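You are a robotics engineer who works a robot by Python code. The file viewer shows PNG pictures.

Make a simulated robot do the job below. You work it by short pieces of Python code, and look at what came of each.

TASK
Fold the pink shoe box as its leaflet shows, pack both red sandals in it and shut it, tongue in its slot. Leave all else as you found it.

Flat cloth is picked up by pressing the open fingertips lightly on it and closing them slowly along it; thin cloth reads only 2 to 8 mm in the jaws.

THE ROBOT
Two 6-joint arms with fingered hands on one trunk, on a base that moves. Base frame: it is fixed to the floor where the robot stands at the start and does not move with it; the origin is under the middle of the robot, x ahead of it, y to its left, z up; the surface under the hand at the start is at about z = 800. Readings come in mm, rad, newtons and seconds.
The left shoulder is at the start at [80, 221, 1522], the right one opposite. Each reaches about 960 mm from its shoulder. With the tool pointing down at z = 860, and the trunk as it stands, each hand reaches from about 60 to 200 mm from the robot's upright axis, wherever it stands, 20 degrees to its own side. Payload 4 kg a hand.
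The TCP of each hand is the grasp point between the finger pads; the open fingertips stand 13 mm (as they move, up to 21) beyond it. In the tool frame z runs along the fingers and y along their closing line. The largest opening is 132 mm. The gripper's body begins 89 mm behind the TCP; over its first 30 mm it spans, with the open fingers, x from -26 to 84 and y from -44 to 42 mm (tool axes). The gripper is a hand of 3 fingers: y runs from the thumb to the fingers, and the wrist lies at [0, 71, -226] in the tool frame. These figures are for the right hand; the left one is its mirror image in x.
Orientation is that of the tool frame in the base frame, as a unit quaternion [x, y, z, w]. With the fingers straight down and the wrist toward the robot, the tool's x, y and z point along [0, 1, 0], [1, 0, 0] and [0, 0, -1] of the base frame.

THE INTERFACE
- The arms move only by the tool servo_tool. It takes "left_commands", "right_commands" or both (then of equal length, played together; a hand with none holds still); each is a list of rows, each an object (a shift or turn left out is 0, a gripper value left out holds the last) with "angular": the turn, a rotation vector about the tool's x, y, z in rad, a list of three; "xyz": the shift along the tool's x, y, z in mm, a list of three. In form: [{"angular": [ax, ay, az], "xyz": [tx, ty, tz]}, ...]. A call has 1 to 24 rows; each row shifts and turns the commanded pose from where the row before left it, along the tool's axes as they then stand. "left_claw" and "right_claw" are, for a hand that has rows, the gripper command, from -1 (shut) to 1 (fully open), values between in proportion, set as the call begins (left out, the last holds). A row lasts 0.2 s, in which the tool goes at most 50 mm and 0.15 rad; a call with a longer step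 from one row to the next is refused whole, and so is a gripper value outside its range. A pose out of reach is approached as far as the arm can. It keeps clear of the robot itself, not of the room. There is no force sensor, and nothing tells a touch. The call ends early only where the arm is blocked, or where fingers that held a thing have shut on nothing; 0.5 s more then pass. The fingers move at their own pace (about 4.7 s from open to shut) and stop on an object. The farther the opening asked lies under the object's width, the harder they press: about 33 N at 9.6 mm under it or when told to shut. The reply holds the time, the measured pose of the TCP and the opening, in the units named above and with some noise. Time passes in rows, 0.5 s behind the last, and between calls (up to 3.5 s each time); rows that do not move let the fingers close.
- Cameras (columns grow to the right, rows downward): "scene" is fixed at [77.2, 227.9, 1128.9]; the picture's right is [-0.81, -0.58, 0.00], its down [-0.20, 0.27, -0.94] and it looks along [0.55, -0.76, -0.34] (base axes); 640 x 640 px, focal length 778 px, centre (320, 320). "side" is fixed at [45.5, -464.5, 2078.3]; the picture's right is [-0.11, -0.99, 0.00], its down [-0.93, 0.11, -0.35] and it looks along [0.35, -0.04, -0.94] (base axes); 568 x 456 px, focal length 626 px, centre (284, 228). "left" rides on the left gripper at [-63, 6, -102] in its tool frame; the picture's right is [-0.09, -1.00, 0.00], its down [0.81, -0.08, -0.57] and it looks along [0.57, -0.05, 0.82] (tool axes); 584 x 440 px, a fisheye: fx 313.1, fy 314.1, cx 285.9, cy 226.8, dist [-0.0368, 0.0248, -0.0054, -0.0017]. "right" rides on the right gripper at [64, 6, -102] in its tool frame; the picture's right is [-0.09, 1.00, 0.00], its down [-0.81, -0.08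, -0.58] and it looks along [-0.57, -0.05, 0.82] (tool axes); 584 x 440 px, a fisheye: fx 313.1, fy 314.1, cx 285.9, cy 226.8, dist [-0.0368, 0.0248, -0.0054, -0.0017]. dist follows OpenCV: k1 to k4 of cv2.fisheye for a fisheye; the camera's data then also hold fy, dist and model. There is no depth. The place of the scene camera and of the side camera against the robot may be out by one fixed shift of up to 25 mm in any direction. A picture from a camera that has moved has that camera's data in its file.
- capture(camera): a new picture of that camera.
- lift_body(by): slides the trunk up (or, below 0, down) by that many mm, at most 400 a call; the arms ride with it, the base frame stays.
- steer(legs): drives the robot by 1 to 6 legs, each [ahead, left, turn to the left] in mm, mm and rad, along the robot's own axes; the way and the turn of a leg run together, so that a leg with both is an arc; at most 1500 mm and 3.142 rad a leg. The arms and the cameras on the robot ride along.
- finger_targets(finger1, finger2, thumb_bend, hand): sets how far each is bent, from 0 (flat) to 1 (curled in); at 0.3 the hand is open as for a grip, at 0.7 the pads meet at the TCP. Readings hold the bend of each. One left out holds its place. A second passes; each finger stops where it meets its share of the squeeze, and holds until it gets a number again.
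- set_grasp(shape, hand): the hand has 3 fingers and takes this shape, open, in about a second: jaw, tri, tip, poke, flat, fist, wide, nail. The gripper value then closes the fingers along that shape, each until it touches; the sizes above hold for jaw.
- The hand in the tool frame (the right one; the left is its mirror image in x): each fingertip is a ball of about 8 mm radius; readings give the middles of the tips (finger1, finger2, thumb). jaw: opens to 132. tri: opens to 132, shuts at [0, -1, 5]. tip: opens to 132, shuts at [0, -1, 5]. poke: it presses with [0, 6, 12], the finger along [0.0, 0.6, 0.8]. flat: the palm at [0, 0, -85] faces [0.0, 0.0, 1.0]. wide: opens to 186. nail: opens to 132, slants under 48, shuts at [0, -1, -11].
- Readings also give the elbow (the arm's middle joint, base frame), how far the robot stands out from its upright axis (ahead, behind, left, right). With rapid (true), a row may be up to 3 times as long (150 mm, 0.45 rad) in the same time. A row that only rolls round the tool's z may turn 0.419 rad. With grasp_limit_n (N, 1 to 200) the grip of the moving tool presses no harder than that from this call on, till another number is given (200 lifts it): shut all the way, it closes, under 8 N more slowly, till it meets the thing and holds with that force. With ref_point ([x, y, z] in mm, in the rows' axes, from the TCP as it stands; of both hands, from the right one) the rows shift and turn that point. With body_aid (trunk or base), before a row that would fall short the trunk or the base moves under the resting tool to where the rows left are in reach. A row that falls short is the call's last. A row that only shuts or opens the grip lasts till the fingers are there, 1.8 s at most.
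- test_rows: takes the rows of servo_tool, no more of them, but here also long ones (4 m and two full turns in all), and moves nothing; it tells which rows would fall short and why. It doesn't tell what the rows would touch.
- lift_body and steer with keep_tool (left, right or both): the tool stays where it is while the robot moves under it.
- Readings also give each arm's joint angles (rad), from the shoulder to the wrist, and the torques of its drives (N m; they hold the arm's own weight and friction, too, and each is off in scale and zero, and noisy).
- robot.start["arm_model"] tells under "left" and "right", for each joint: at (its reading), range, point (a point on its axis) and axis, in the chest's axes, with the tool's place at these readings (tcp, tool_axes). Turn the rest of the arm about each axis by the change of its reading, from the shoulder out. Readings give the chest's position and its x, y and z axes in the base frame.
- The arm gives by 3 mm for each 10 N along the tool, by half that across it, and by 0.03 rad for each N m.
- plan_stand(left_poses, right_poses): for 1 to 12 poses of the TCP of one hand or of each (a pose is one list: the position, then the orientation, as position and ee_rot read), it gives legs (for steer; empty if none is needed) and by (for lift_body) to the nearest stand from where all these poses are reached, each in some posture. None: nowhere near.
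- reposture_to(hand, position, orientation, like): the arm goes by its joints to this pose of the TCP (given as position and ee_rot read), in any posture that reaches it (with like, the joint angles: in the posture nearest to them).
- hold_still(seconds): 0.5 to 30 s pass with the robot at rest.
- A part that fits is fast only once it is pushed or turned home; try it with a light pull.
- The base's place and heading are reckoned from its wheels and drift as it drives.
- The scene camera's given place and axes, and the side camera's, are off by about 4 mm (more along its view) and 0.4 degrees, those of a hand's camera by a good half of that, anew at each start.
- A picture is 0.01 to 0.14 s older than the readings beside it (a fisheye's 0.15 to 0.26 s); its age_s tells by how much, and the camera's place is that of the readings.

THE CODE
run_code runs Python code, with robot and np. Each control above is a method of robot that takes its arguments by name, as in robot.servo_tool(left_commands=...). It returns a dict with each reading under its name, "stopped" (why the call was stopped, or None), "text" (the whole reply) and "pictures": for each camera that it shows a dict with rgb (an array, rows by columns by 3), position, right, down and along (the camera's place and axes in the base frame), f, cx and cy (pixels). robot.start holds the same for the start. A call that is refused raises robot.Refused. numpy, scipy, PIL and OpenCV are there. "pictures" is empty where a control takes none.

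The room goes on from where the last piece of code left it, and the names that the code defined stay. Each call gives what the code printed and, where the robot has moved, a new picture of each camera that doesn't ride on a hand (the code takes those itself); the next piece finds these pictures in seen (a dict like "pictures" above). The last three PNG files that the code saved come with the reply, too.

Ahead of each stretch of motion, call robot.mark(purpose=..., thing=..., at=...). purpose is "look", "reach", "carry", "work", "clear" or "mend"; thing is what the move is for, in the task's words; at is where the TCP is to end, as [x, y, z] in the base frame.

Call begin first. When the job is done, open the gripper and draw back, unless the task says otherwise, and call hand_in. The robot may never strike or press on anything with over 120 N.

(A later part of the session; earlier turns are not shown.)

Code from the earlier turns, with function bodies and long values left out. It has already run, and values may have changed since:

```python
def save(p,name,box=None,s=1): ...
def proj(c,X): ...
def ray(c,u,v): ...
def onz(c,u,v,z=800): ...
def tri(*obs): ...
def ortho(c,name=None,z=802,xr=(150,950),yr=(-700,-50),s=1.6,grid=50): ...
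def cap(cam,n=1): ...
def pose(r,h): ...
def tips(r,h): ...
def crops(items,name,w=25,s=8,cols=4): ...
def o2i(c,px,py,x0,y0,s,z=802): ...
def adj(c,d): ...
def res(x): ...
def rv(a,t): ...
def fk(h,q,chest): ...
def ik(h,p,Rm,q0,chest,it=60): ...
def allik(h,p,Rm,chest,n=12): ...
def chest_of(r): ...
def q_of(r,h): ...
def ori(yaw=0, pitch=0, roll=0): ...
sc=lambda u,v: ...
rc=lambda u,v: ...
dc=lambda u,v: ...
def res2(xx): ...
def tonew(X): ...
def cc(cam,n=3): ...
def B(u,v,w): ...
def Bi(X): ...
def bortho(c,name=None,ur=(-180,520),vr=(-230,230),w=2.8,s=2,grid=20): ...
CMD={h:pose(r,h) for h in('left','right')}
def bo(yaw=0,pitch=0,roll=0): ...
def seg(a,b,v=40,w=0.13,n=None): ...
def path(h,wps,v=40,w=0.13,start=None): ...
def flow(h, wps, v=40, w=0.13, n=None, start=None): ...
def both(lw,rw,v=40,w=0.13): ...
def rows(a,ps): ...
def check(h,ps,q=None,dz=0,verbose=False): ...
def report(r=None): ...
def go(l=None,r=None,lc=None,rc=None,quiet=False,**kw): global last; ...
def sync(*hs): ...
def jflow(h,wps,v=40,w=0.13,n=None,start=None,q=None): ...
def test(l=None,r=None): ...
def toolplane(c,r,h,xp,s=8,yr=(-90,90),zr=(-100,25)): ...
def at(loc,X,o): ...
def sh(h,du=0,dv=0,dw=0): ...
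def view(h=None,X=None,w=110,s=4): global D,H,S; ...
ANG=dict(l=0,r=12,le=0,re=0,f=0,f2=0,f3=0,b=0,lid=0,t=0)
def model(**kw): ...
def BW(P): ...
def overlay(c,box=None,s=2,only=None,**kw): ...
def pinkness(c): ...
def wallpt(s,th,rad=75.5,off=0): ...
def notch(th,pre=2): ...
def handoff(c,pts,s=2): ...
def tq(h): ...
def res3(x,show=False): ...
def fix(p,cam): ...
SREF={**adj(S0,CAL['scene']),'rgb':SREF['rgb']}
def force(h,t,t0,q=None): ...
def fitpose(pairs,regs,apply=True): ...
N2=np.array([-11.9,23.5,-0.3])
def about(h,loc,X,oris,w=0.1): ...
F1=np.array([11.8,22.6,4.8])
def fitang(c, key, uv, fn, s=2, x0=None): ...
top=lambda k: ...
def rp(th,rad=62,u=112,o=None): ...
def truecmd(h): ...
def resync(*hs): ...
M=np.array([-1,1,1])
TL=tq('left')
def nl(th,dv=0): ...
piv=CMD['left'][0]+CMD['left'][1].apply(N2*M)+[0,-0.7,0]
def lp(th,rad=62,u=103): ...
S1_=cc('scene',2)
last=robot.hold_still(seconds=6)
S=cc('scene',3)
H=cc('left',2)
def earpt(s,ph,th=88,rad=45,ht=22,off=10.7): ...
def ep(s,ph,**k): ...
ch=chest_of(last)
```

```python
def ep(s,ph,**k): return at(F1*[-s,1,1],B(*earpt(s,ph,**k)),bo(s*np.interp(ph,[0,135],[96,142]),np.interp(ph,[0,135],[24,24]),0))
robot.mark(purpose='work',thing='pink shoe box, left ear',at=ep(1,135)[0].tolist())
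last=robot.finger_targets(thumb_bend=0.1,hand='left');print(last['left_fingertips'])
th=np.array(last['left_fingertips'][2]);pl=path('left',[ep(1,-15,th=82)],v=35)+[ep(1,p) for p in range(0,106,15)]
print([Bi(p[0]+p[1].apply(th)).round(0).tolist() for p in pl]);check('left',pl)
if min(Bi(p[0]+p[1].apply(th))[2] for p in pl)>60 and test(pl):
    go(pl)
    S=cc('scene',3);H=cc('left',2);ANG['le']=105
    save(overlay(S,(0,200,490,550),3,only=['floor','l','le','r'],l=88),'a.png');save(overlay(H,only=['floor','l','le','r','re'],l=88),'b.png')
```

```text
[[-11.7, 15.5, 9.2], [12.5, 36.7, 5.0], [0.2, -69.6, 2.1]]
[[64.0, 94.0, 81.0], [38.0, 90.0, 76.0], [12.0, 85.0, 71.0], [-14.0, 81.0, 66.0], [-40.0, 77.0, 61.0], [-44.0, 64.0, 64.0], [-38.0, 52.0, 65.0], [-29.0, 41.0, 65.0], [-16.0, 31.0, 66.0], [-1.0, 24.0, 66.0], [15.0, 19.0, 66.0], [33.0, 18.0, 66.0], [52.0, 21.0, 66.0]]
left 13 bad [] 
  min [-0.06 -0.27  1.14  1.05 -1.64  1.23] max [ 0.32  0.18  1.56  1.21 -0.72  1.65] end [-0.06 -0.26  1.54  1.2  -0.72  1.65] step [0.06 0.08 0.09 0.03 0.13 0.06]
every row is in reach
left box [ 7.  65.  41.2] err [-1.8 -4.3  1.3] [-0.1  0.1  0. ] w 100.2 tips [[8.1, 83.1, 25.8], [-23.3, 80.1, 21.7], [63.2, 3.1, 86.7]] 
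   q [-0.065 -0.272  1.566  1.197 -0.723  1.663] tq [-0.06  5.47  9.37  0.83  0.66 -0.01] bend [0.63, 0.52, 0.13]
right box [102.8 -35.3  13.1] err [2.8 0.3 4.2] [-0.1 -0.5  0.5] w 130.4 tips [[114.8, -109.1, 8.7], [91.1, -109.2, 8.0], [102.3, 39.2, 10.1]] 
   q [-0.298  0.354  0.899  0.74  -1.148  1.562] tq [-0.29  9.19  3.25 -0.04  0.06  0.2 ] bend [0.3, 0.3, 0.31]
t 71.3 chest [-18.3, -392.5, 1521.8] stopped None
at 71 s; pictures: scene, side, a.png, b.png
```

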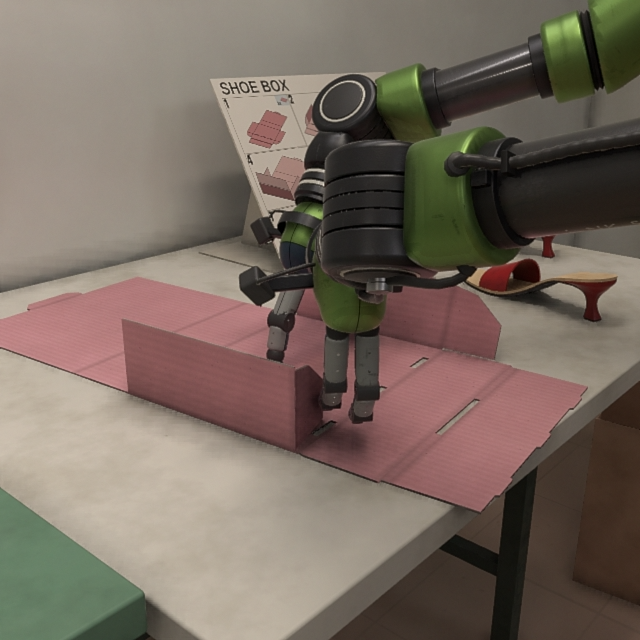

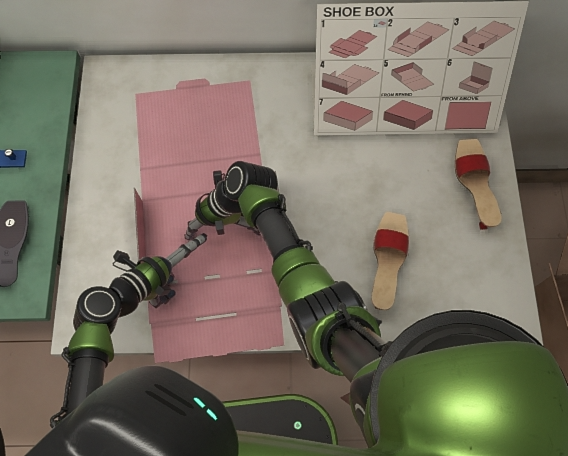

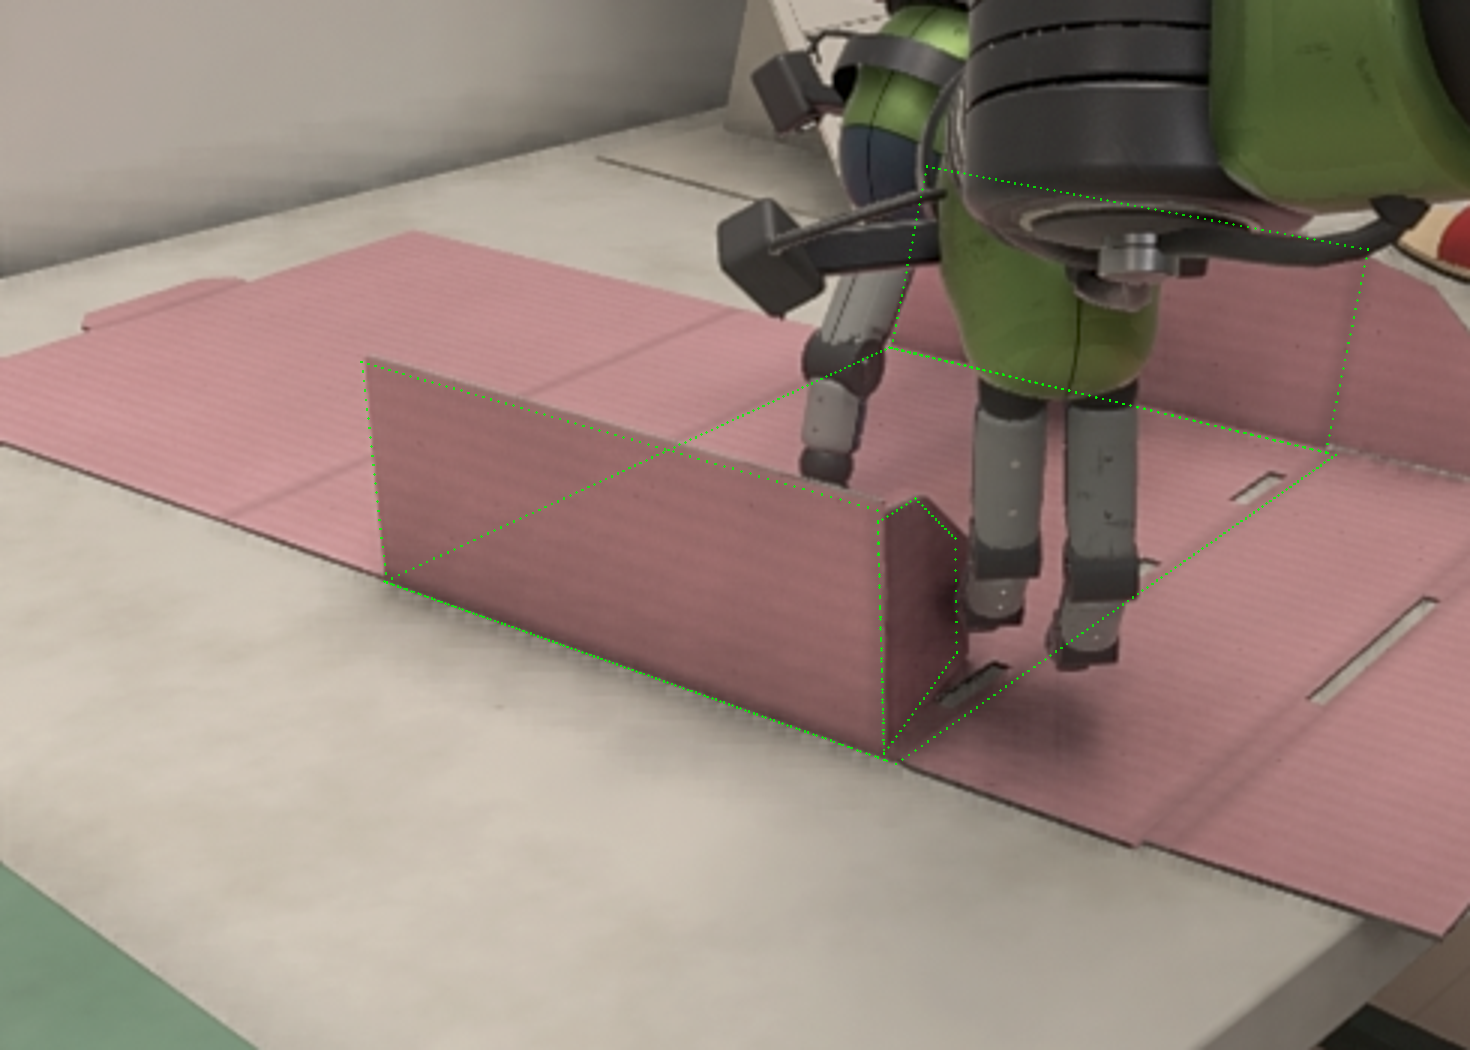

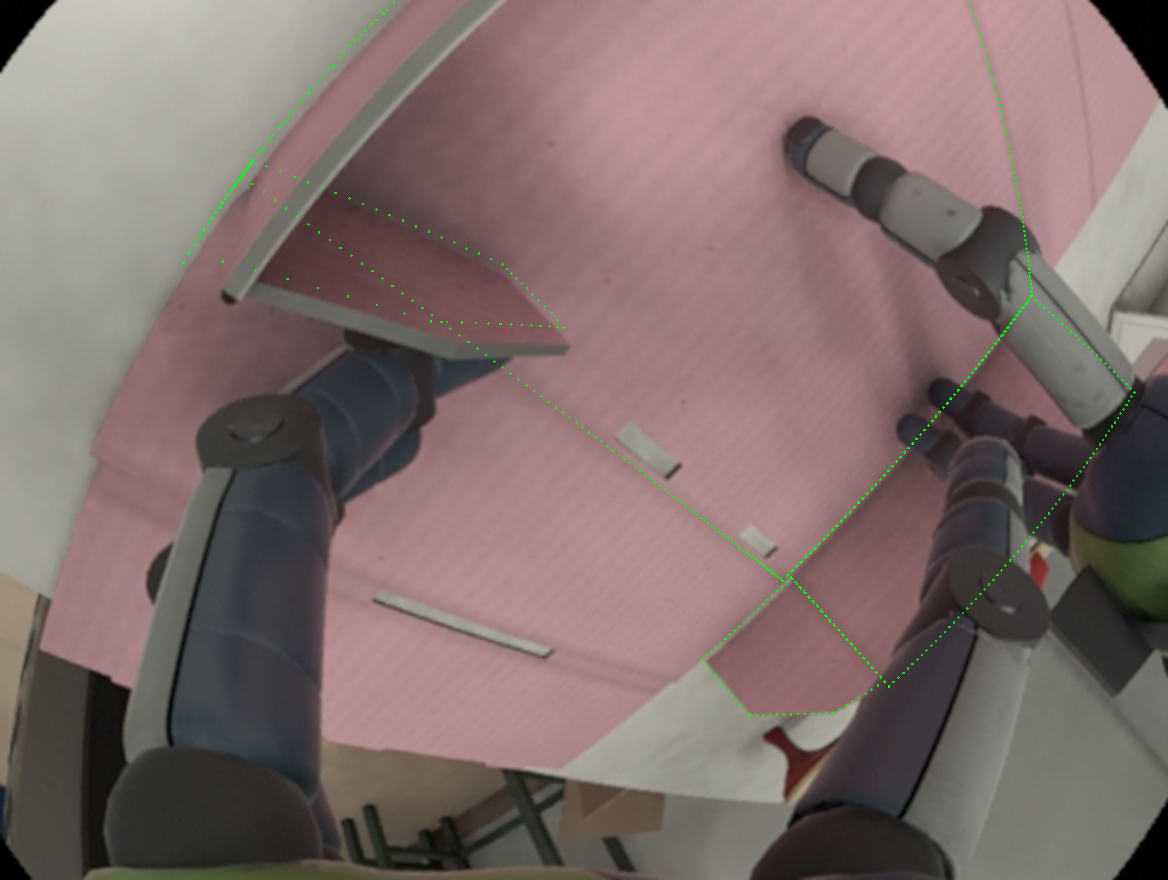

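```python
F1=np.array(last['left_fingertips'][0])*M;print(F1);resync('left')
def ep(s,ph,**k): return at(F1*[-s,1,1],B(*earpt(s,ph,**k)),bo(s*np.interp(ph,[0,105,135],[96,132,148]),np.interp(ph,[105,135],[24,28]),0))
pl=[ep(1,p,rad=43,ht=23) for p in(112,120,128,136,140)];check('left',pl)
th=np.array(last['left_fingertips'][2]);print([Bi(p[0]+p[1].apply(th)).round(0).tolist() for p in pl])
if test(pl):
    T0=tq('left');go(pl);print(force('left',tq('left'),T0))
    S=cc('scene',3);H=cc('left',2);ANG['le']=135
    save(overlay(S,(0,200,490,550),3,only=['floor','l','le','r'],l=85),'a.png');save(overlay(H,only=['floor','l','le','r','re'],l=85),'b.png')
```

```text
[12.9 17.9  8.8]
left cmd-mine [-0.5 -2.   1. ] meas-cmd [-1.3 -2.3  0.3]
left 5 bad [] 
  min [-0.13 -0.29  1.54  1.22 -0.66  1.67] max [-0.06 -0.28  1.56  1.32 -0.39  1.68] end [-0.12 -0.28  1.54  1.32 -0.4   1.67] step [0.02 0.01 0.01 0.04 0.09 0.01]
[[70.0, 18.0, 90.0], [80.0, 25.0, 91.0], [90.0, 32.0, 93.0], [99.0, 40.0, 94.0], [101.0, 42.0, 94.0]]
every row is in reach
left box [32.1 83.7 44. ] err [-1.  -0.7  0.9] [-0.   0.1  0.2] w 98.3 tips [[30.1, 100.2, 29.1], [-0.0, 88.9, 22.4], [100.6, 41.8, 95.2]] 
   q [-0.112 -0.293  1.552  1.319 -0.403  1.677] tq [ 0.43  5.73  7.87  0.4   0.5  -0.05] bend [0.64, 0.52, 0.13]
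right box [102.9 -35.3  13.4] err [2.9 0.3 4.5] [-0.1 -0.5  0.5] w 131.9 tips [[114.9, -109.1, 9.0], [91.2, -109.2, 8.3], [102.7, 39.5, 9.1]] 
   q [-0.298  0.354  0.899  0.742 -1.148  1.56 ] tq [-0.14  8.37  3.01  0.07  0.1   0.11] bend [0.3, 0.3, 0.3]
t 72.7 chest [-18.4, -392.6, 1521.9] stopped None
[-2.7  0.6  5. ]
at 73 s; pictures: scene, side, a.png, b.png
```

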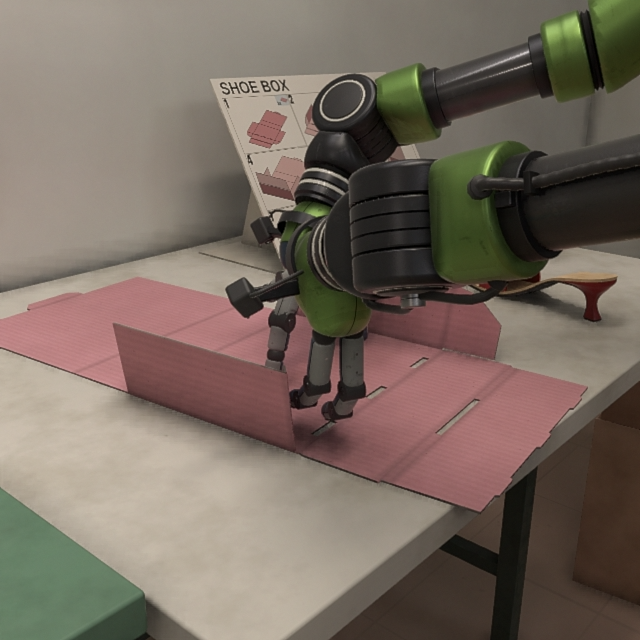

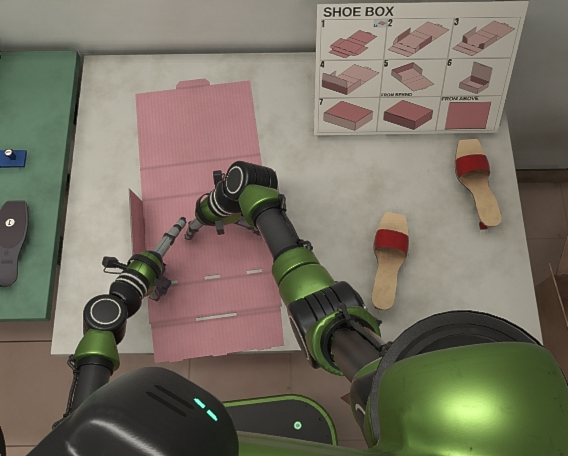

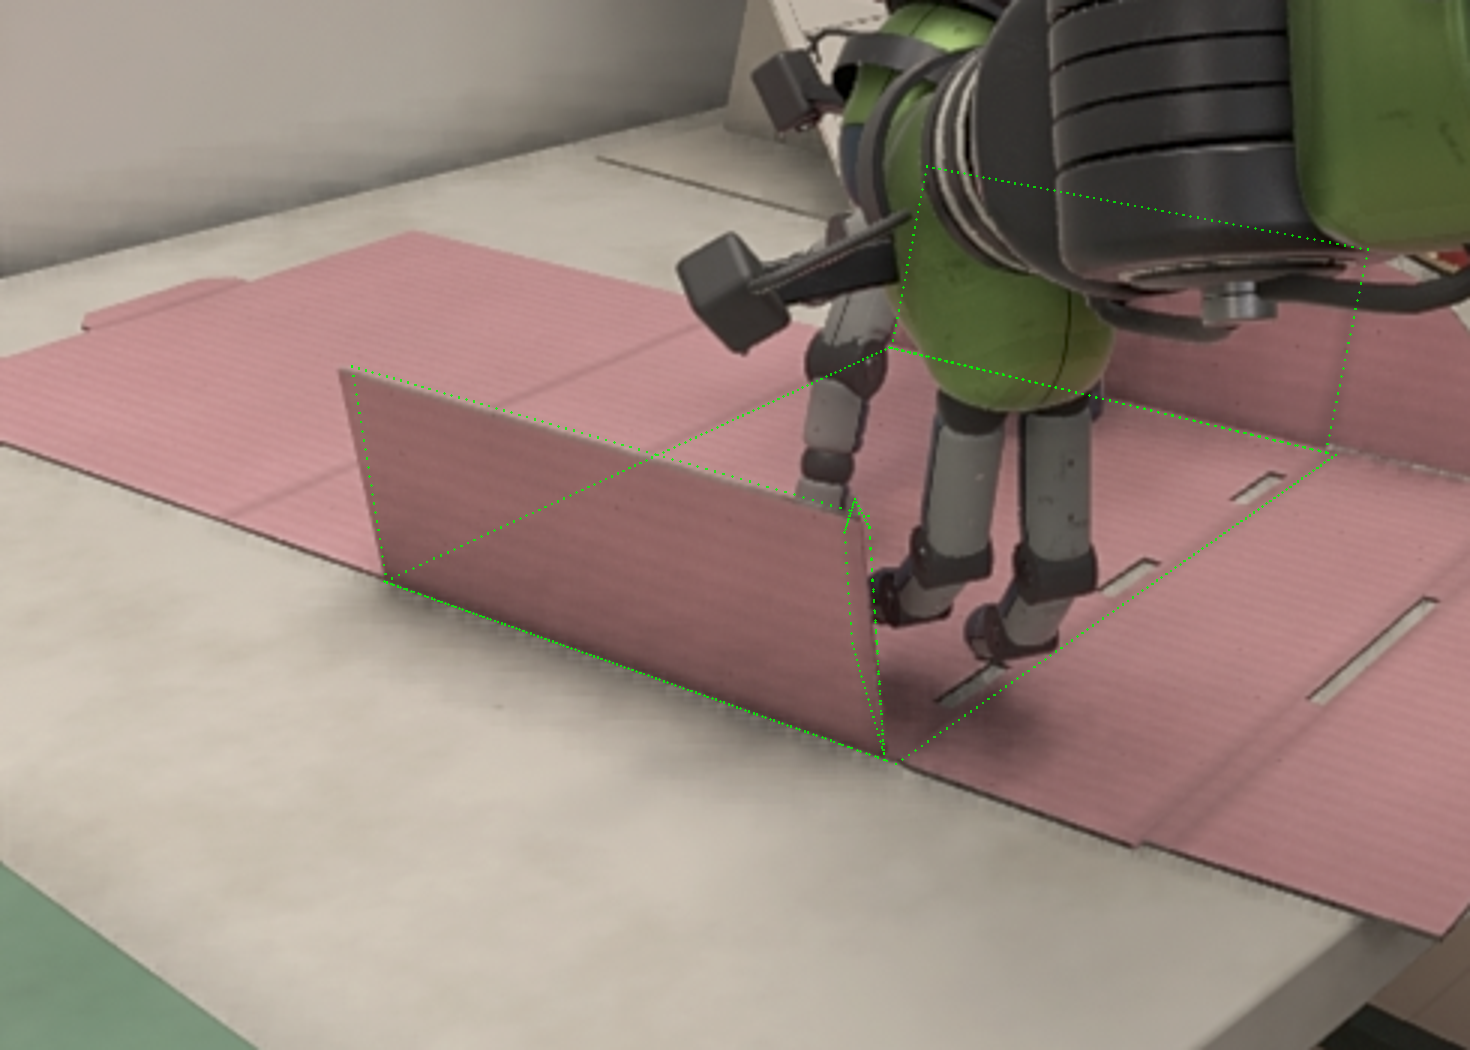

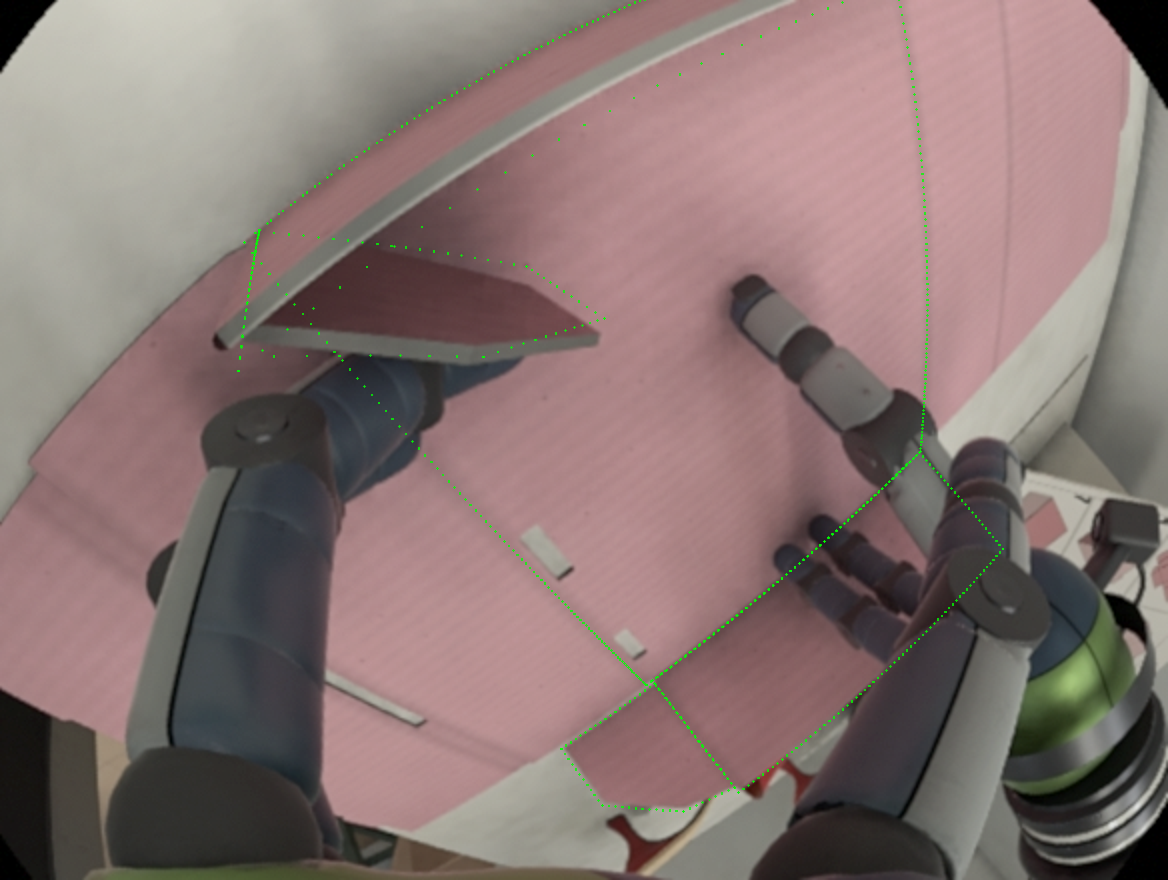

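```python
go([ep(1,145,rad=43,ht=23)],quiet=True);last=robot.hold_still(seconds=10)
robot.mark(purpose='clear',thing='pink shoe box, left ear',at=ep(1,62)[0].tolist())
go([at(F1*M,B(*earpt(1,p,rad=46,ht=24)),bo(y,24,0)) for p,y in((128,143),(110,136),(92,129),(76,122),(62,115))])
S=cc('scene',3);H=cc('left',2);ANG['le']=85
save(overlay(S,(0,200,490,550),3,only=['floor','l','le','r']),'a.png');save(overlay(H,only=['floor','l','le','r','re']),'b.png')
```

```text
left box [-34.4  86.3  44. ] err [-1.1  1.5  0.8] [-0.1  0.   0.1] w 97.9 tips [[-27.5, 102.1, 29.8], [-59.1, 109.5, 24.5], [1.5, 10.8, 89.6]] 
   q [ 0.11  -0.281  1.576  1.194 -1.143  1.459] tq [0.24 5.11 7.18 0.89 0.21 0.06] bend [0.64, 0.52, 0.13]
right box [102.9 -35.2  13.4] err [2.9 0.4 4.5] [-0.1 -0.5  0.4] w 131.4 tips [[114.6, -109.2, 8.8], [91.1, -109.1, 8.3], [102.9, 39.6, 9.1]] 
   q [-0.297  0.353  0.901  0.744 -1.148  1.559] tq [-0.15  8.87  2.95 -0.16  0.16  0.16] bend [0.3, 0.3, 0.3]
t 85.0 chest [-18.2, -392.4, 1521.9] stopped None
at 85 s; pictures: scene, side, a.png, b.png
```

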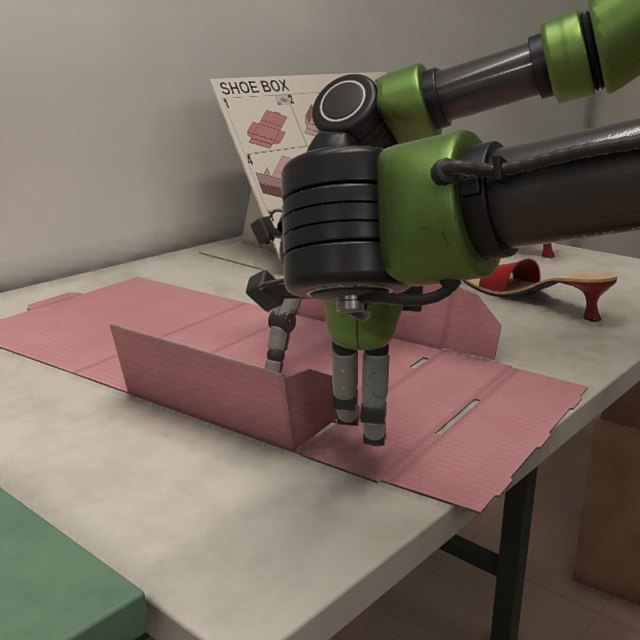

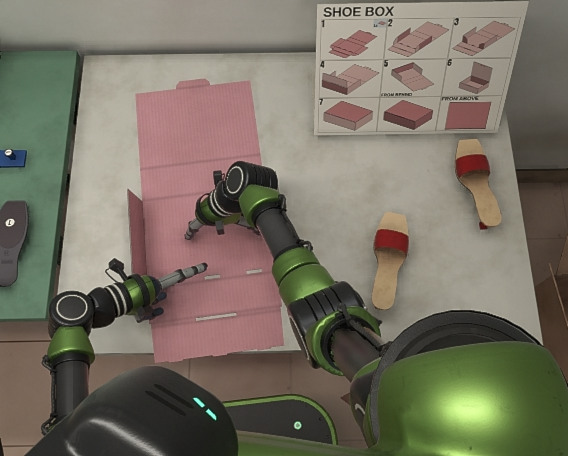

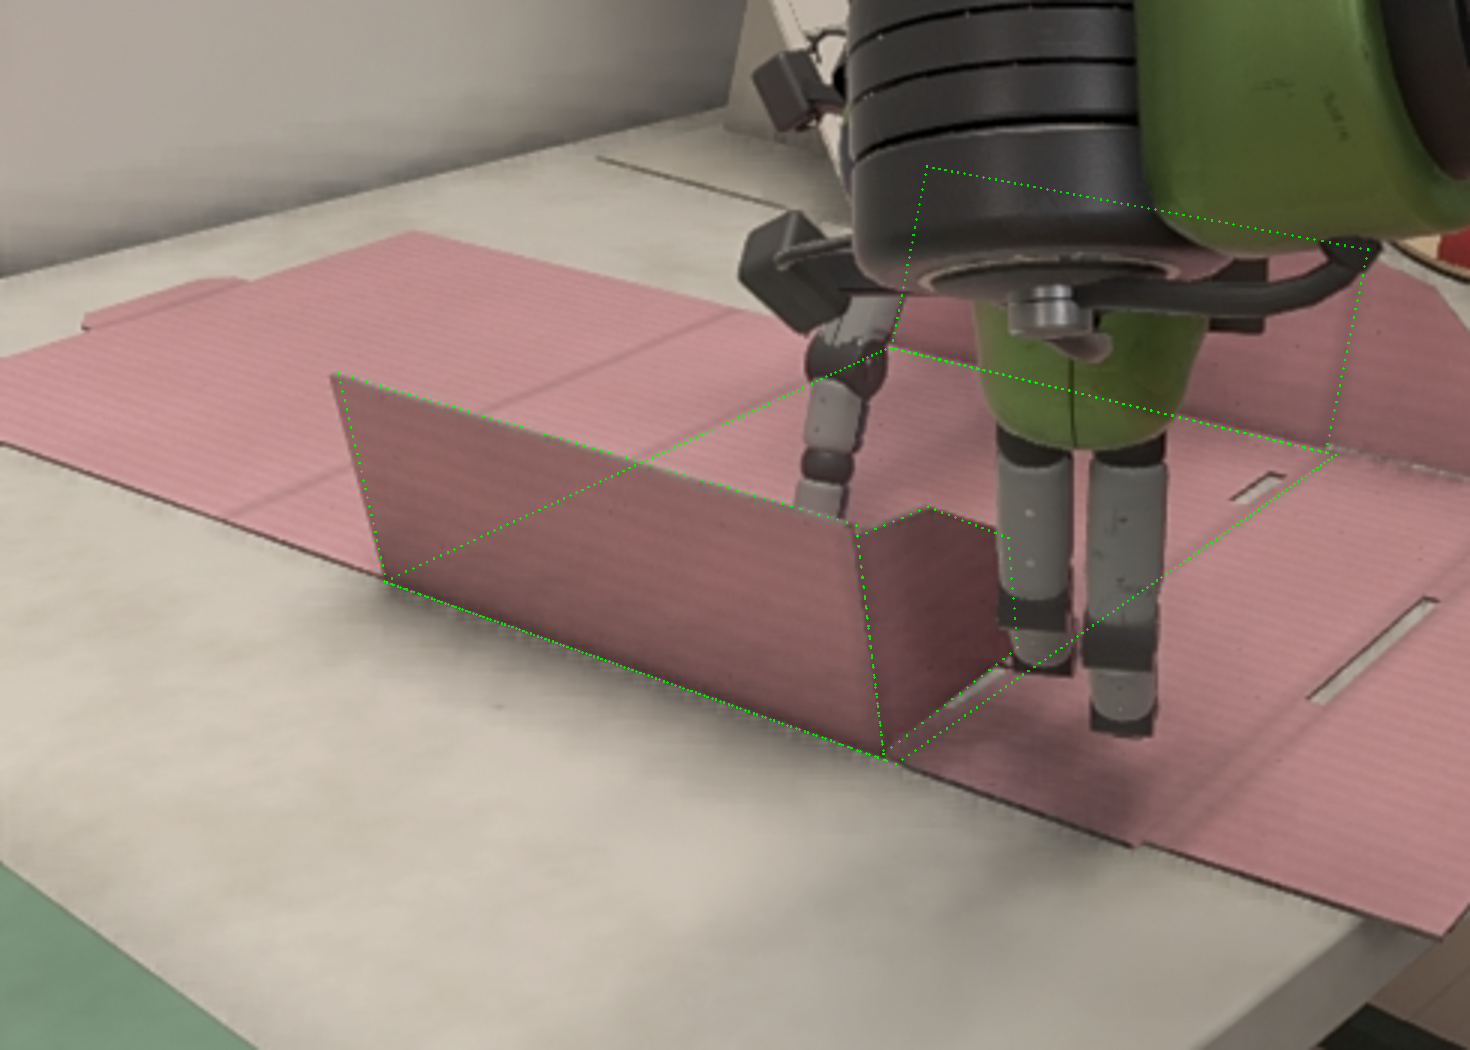

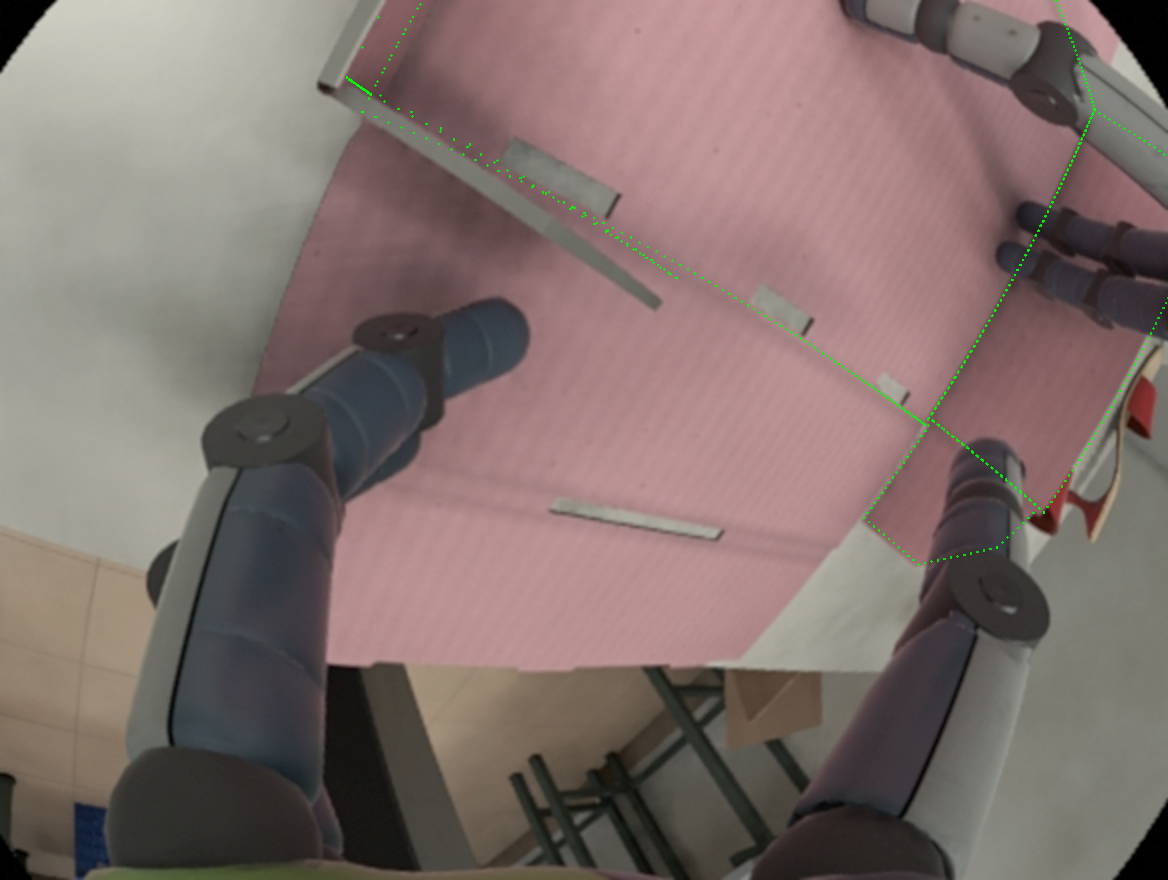

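```python
ANG.update(l=80,le=81);resync('left','right')
def rp(th,rad=62,u=75): return at(F1,B(*(wallpt(-1,th,rad,9.4)+[u,0,0])),bo(-90,np.interp(th,[60,150],[22,26]),0))
pr=flow('right',[(B(100,-39,60),bo(-90,0)),(B(95,-60,112),bo(-90,2)),(B(75,-160,118),bo(-90,15)),rp(56,70)],v=35)
pl=flow('left',[(B(-36,80,90),bo(112,20)),(B(10,62,122),bo(102,10)),(B(120,44,100),bo(90,0)),(B(145,40,22),bo(90,0))],v=35)
check('left',pl);check('right',pr);print([Bi(p[0]).round(0).tolist() for p in pl],[Bi(p[0]).round(0).tolist() for p in pr])
if test(pl,pr):
    robot.mark(purpose='reach',thing='pink shoe box, right side wall',at=pr[-1][0].tolist())
    go(pl[:3],pr[:3],quiet=True)
    last=robot.finger_targets(finger1=0.63,finger2=0.52,thumb_bend=0.12,hand='right')
    go(pl[3:],pr[3:],lc=132)
    resync('left','right');view('right');fitpose([(S,SREF)],[((-10,25),(-120,30)),((-170,-60),(-150,150))]);print(last['right_fingertips'])
```

```text
left cmd-mine [ 0.1 -0.2  0. ] meas-cmd [-1.2  1.7  0.7]
right cmd-mine [ 0.5 -0.3 -0.4] meas-cmd [2.4 0.7 4.9]
left 9 bad [] 
  min [-0.17 -0.3   0.75  0.69 -1.43  1.48] max [ 0.06  0.46  1.79  1.09 -1.18  1.83] end [-0.17  0.46  0.75  0.75 -1.18  1.48] step [0.07 0.12 0.23 0.12 0.11 0.13]
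right 8 bad [] 
  min [-0.29  0.17  1.03  0.71 -1.67  1.29] max [ 0.18  0.32  1.4   1.05 -1.23  1.74] end [ 0.18  0.19  1.17  1.05 -1.64  1.29] step [0.1  0.04 0.15 0.09 0.09 0.13]
[[-36.0, 82.0, 78.0], [-27.0, 75.0, 105.0], [1.0, 64.0, 121.0], [34.0, 57.0, 121.0], [68.0, 51.0, 116.0], [102.0, 47.0, 108.0], [129.0, 43.0, 89.0], [141.0, 41.0, 57.0], [145.0, 40.0, 22.0]] [[100.0, -37.0, 42.0], [99.0, -42.0, 75.0], [97.0, -53.0, 106.0], [91.0, -84.0, 115.0], [86.0, -117.0, 117.0], [79.0, -149.0, 118.0], [69.0, -167.0, 102.0], [62.0, -171.0, 69.0]]
every row is in reach
left box [142.6  41.9  22.5] err [-2.5  1.9  0.5] [-0.1  0.2  0.2] w 132.0 tips [[154.2, 116.7, 18.0], [130.6, 116.4, 17.4], [142.0, -33.4, 18.9]] 
   q [-0.162  0.421  0.827  0.744 -1.206  1.496] tq [ 0.67 19.86  7.9   0.55  0.19 -0.03] bend [0.3, 0.3, 0.26]
right box [  60.7 -169.9   68. ] err [-1.4  0.7 -1. ] [-0.1 -0.1  0.3] w 98.8 tips [[72.0, -186.0, 56.7], [48.7, -202.7, 49.0], [60.0, -87.2, 107.9]] 
   q [ 0.171  0.168  1.199  1.051 -1.644  1.295] tq [-0.16 10.92  6.17  0.83  0.01  0.07] bend [0.63, 0.52, 0.05]
t 90.1 chest [-16.4, -394.2, 1521.5] stopped None
left cmd-mine [ 0.3  0.1 -0.1] meas-cmd [-2.8  1.8  0.6]
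right cmd-mine [0.6 0.7 0.2] meas-cmd [-2.  -0.  -1.2]
pose [ 415.39 -370.12    2.18] moved [-0.04  0.03  0.06] rms 0.0094
[[11.2, 19.2, 4.5], [-12.2, 37.5, 5.4], [-0.2, -91.6, -6.2]]
at 90 s; pictures: scene, side, a.png
```

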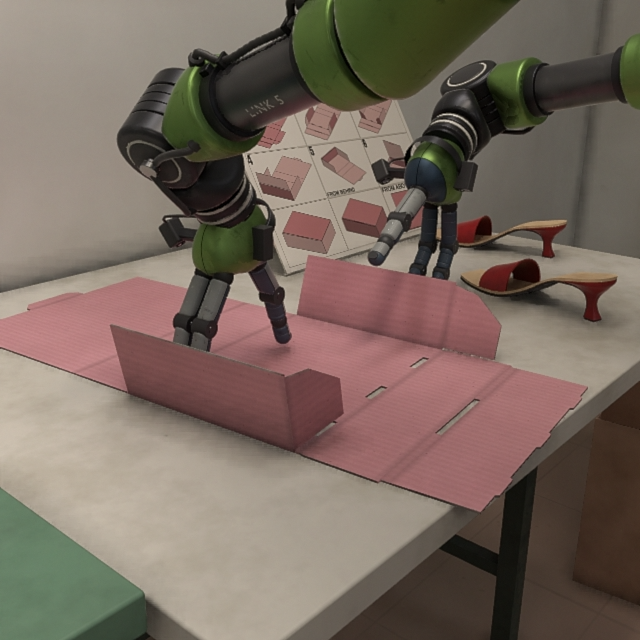

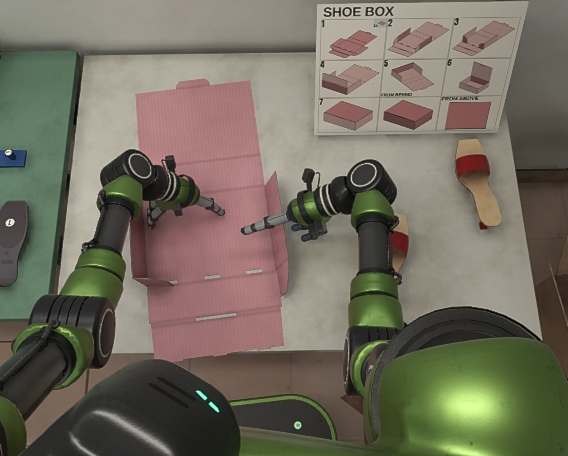

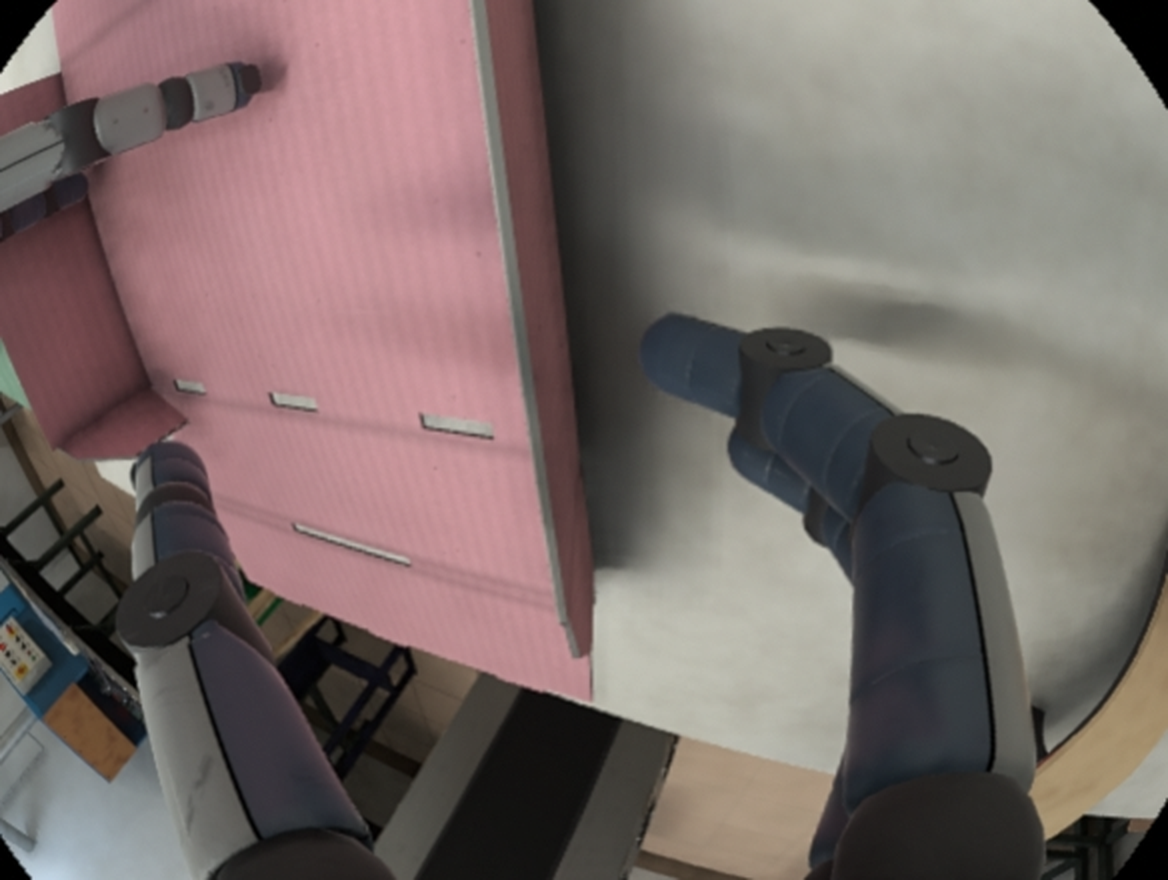

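```python
F1=np.array([11.7,19.5,5.5]);TL=tq('left');TR=tq('right')
robot.mark(purpose='work',thing='pink shoe box, right side wall',at=rp(139)[0].tolist())
go([sh('left',0,0,-7),sh('left',0,0,-11),sh('left',0,0,-14)],[rp(60,67),rp(66,64),rp(72)]+[rp(t) for t in(84,96,108,120,129,135,139)])
print(force('right',tq('right'),TR),force('left',tq('left'),TL));S1_=cc('scene',2)
last=robot.hold_still(seconds=12)
go(r=[rp(t,64) for t in(125,105,85,68)])
S=cc('scene',3);H=cc('right',2);fitpose([(S,SREF)],[((-10,25),(-120,30)),((-170,-60),(-150,150))]);print(last['right_fingertips'])
save(overlay(S1_,(100,150,590,500),3,only=['floor','r','re'],r=138),'a.png');save(overlay(H,only=['floor','l','le','r','re'],r=81),'b.png')
```

```text
left box [144.5  40.4  13. ] err [-0.9  0.4  5.1] [-0.   0.1  0.2] w 130.4 tips [[156.2, 115.1, 8.7], [133.2, 115.4, 7.9], [144.2, -35.5, 9.5]] 
   q [-0.166  0.457  0.733  0.757 -1.162  1.457] tq [ 0.23 16.81  4.96  0.33  0.82 -0.13] bend [0.3, 0.3, 0.3]
right box [ 61.4 -82.7  63.5] err [-1.8 -1.6  1. ] [-0.2  0.   0.2] w 100.5 tips [[73.7, -100.4, 50.1], [49.3, -114.4, 42.6], [61.0, -2.6, 108.2]] 
   q [-0.007  0.169  1.154  1.147 -1.485  1.333] tq [-0.63  9.9   5.38  0.71  0.03  0.03] bend [0.62, 0.52, 0.05]
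t 92.6 chest [-19.1, -393.0, 1521.8] stopped None
[ 0.1 -1.2  2.3] [-2.6  2.  11.1]
left box [145.8  40.   13.2] err [ 0.4 -0.   5.3] [0.2 0.  0.2] w 131.1 tips [[157.5, 114.3, 8.1], [134.2, 113.9, 7.8], [147.1, -35.1, 8.2]] 
   q [-0.168  0.457  0.735  0.754 -1.162  1.459] tq [ 0.37 15.23  4.2  -0.6   0.83 -0.02] bend [0.3, 0.3, 0.31]
right box [  63.6 -155.4   68.1] err [ 0.4 -1.6 -1.6] [ 0.  -0.3  0.1] w 110.0 tips [[76.5, -179.6, 48.0], [51.6, -188.0, 48.8], [63.1, -73.1, 108.7]] 
   q [ 0.141  0.169  1.194  1.066 -1.616  1.304] tq [-0.38 10.9   6.67  0.71 -0.05  0.14] bend [0.55, 0.52, 0.07]
t 106.1 chest [-18.5, -393.6, 1521.8] stopped None
pose [ 415.53 -369.95    2.18] moved [ 0.15  0.16 -0.  ] rms 0.0096
[[12.7, 30.1, 9.4], [-12.2, 37.5, 5.4], [-0.2, -91.6, -6.2]]
at 106 s; pictures: scene, side, a.png, b.png
```

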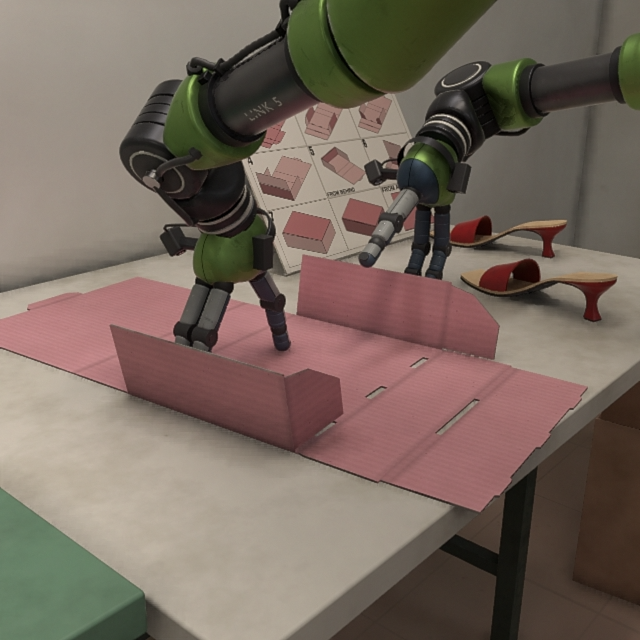

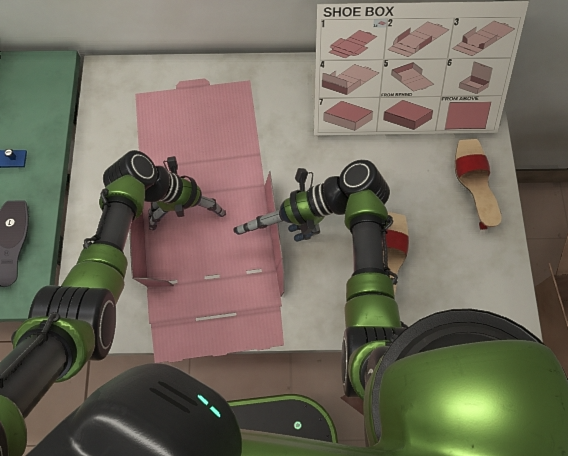

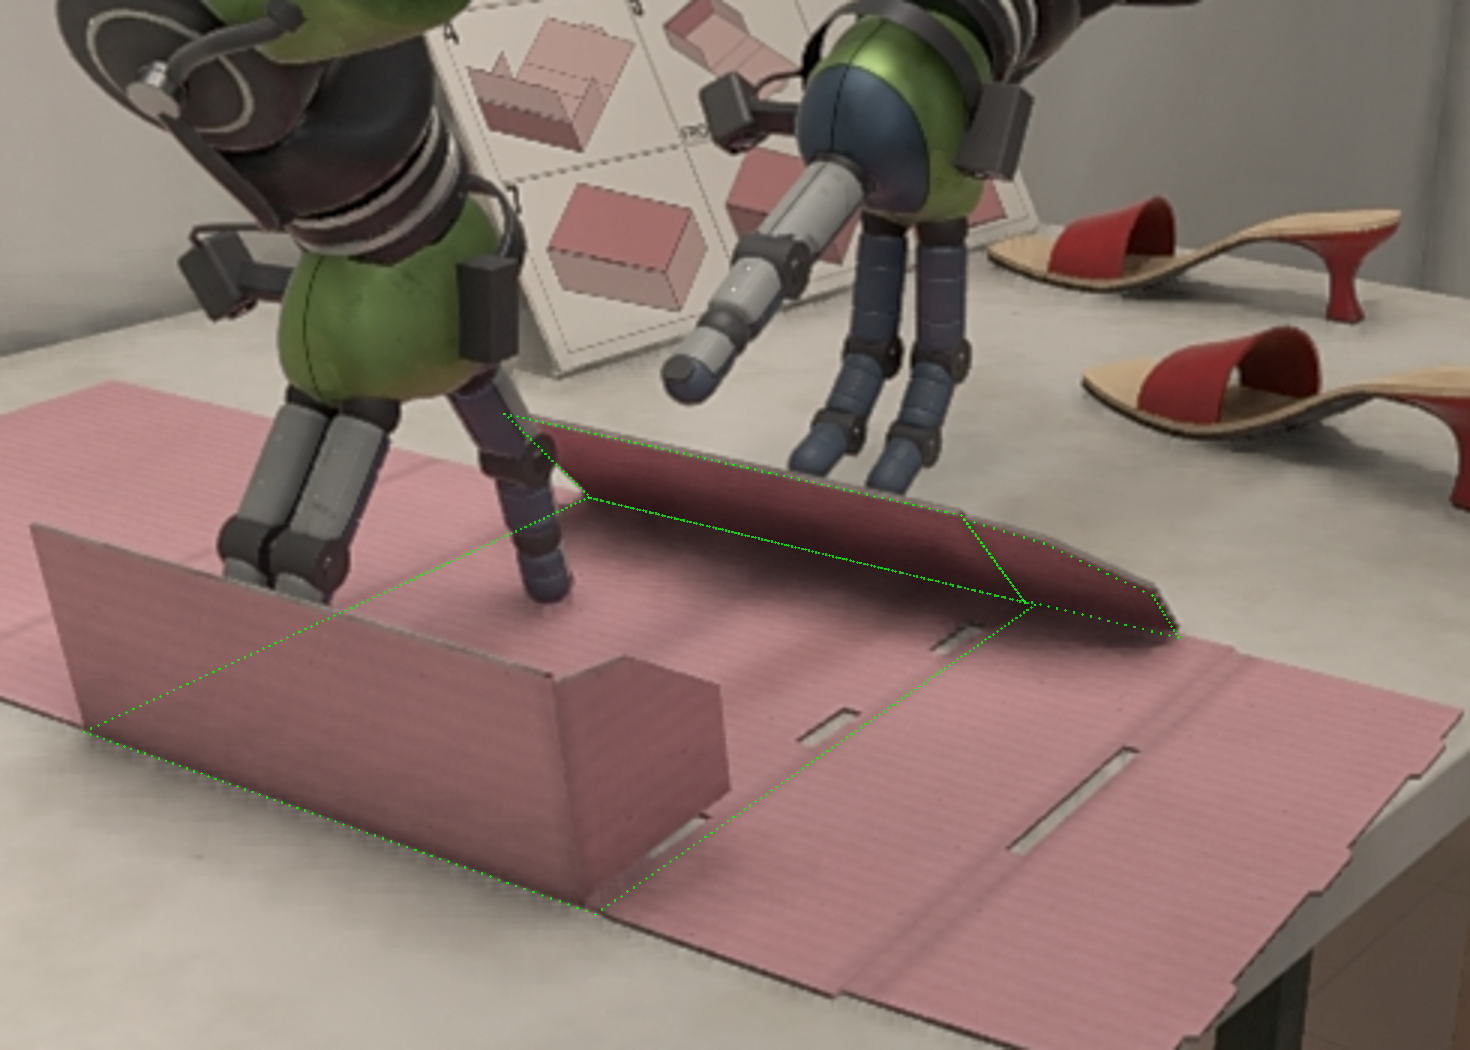

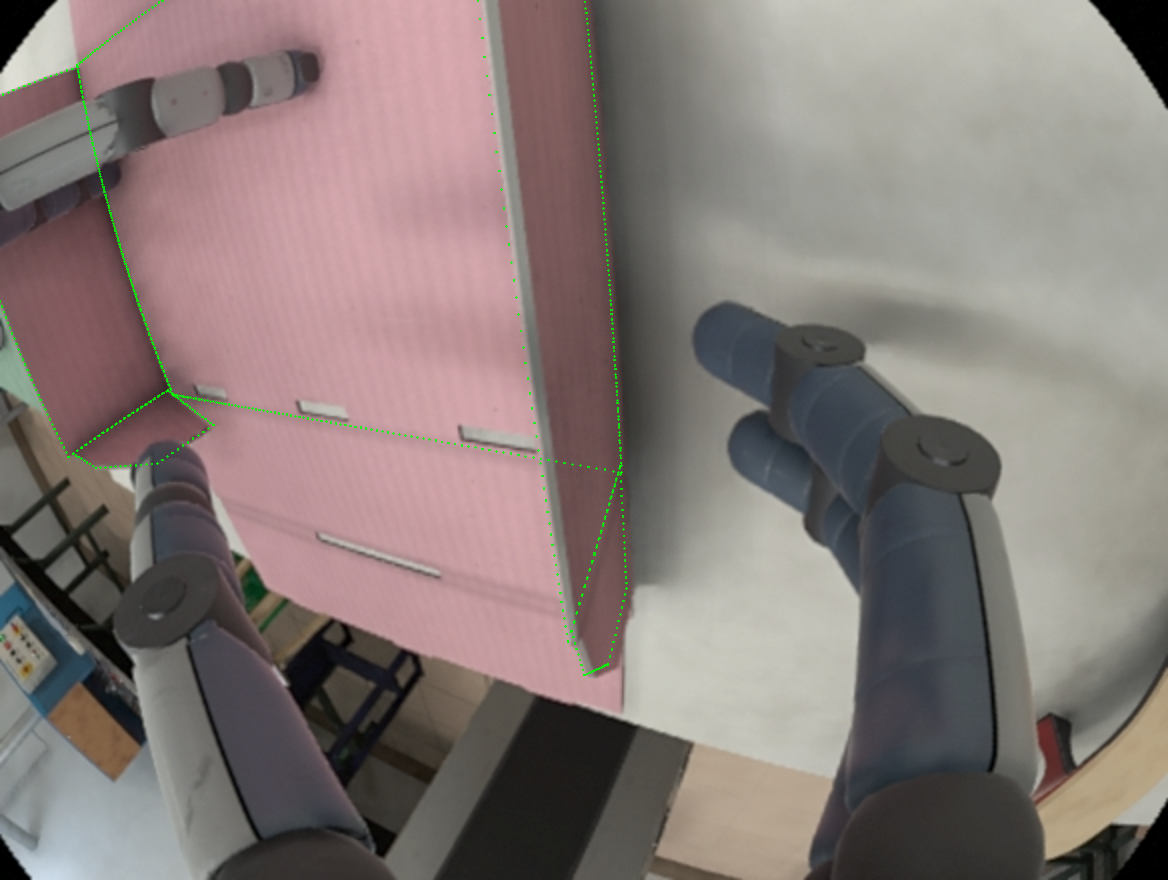

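```python
ANG['r']=79
robot.mark(purpose='work',thing='pink shoe box, right ear',at=ep(-1,140)[0].tolist())
last=robot.finger_targets(finger1=0.64,hand='right');F1=np.array(last['right_fingertips'][0]);print(F1);resync('right')
pr=path('right',[ep(-1,-15,th=80)],v=35)+[ep(-1,p,rad=43,ht=23) for p in list(range(0,121,15))+[130,137,143]];check('right',pr)
th=np.array(last['right_fingertips'][2]);print([Bi(p[0]+p[1].apply(th)).round(0).tolist() for p in pr])
if test(r=pr):
    go(r=pr)
    S=cc('scene',3);H=cc('right',2);ANG['re']=135
    save(overlay(S,(100,150,590,500),3,only=['floor','r','re']),'a.png');save(overlay(H,only=['floor','l','le','r','re']),'b.png')
```

```text
[11.7 18.   5.5]
right cmd-mine [-0.2 -0.   0.2] meas-cmd [ 0.8 -1.3 -1.6]
right 16 bad [] 
  min [-0.26 -0.25  1.25  1.08 -1.6   1.26] max [ 0.2   0.1   1.53  1.3  -0.31  1.74] end [-0.25 -0.23  1.48  1.3  -0.32  1.73] step [0.06 0.08 0.06 0.05 0.17 0.07]
[[37.0, -70.0, 102.0], [12.0, -69.0, 93.0], [-13.0, -67.0, 84.0], [-39.0, -66.0, 76.0], [-41.0, -52.0, 81.0], [-34.0, -41.0, 81.0], [-23.0, -30.0, 81.0], [-10.0, -21.0, 82.0], [5.0, -15.0, 82.0], [23.0, -11.0, 82.0], [41.0, -11.0, 82.0], [60.0, -14.0, 82.0], [80.0, -26.0, 86.0], [92.0, -35.0, 88.0], [99.0, -42.0, 89.0], [103.0, -44.0, 89.0]]
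every row is in reach
left box [147.1  41.8  13.2] err [1.8 2.  5.3] [ 0.1 -0.3  0.3] w 131.3 tips [[158.6, 116.1, 8.0], [135.3, 115.7, 7.6], [148.6, -33.3, 8.4]] 
   q [-0.164  0.461  0.73   0.757 -1.159  1.454] tq [-1.32 13.    2.82  0.33 -0.56  0.23] bend [0.3, 0.3, 0.29]
right box [ 36.7 -87.   39.9] err [-0.3 -1.  -0.3] [0.2 0.1 0.2] w 107.5 tips [[25.8, -107.5, 19.8], [4.3, -92.9, 17.6], [102.6, -45.4, 88.4]] 
   q [-0.251 -0.241  1.497  1.299 -0.321  1.731] tq [ 1.09  4.18  7.62  0.19  0.45 -0.09] bend [0.57, 0.52, 0.07]
t 110.8 chest [-17.5, -392.3, 1520.9] stopped None
at 111 s; pictures: scene, side, a.png, b.png
```

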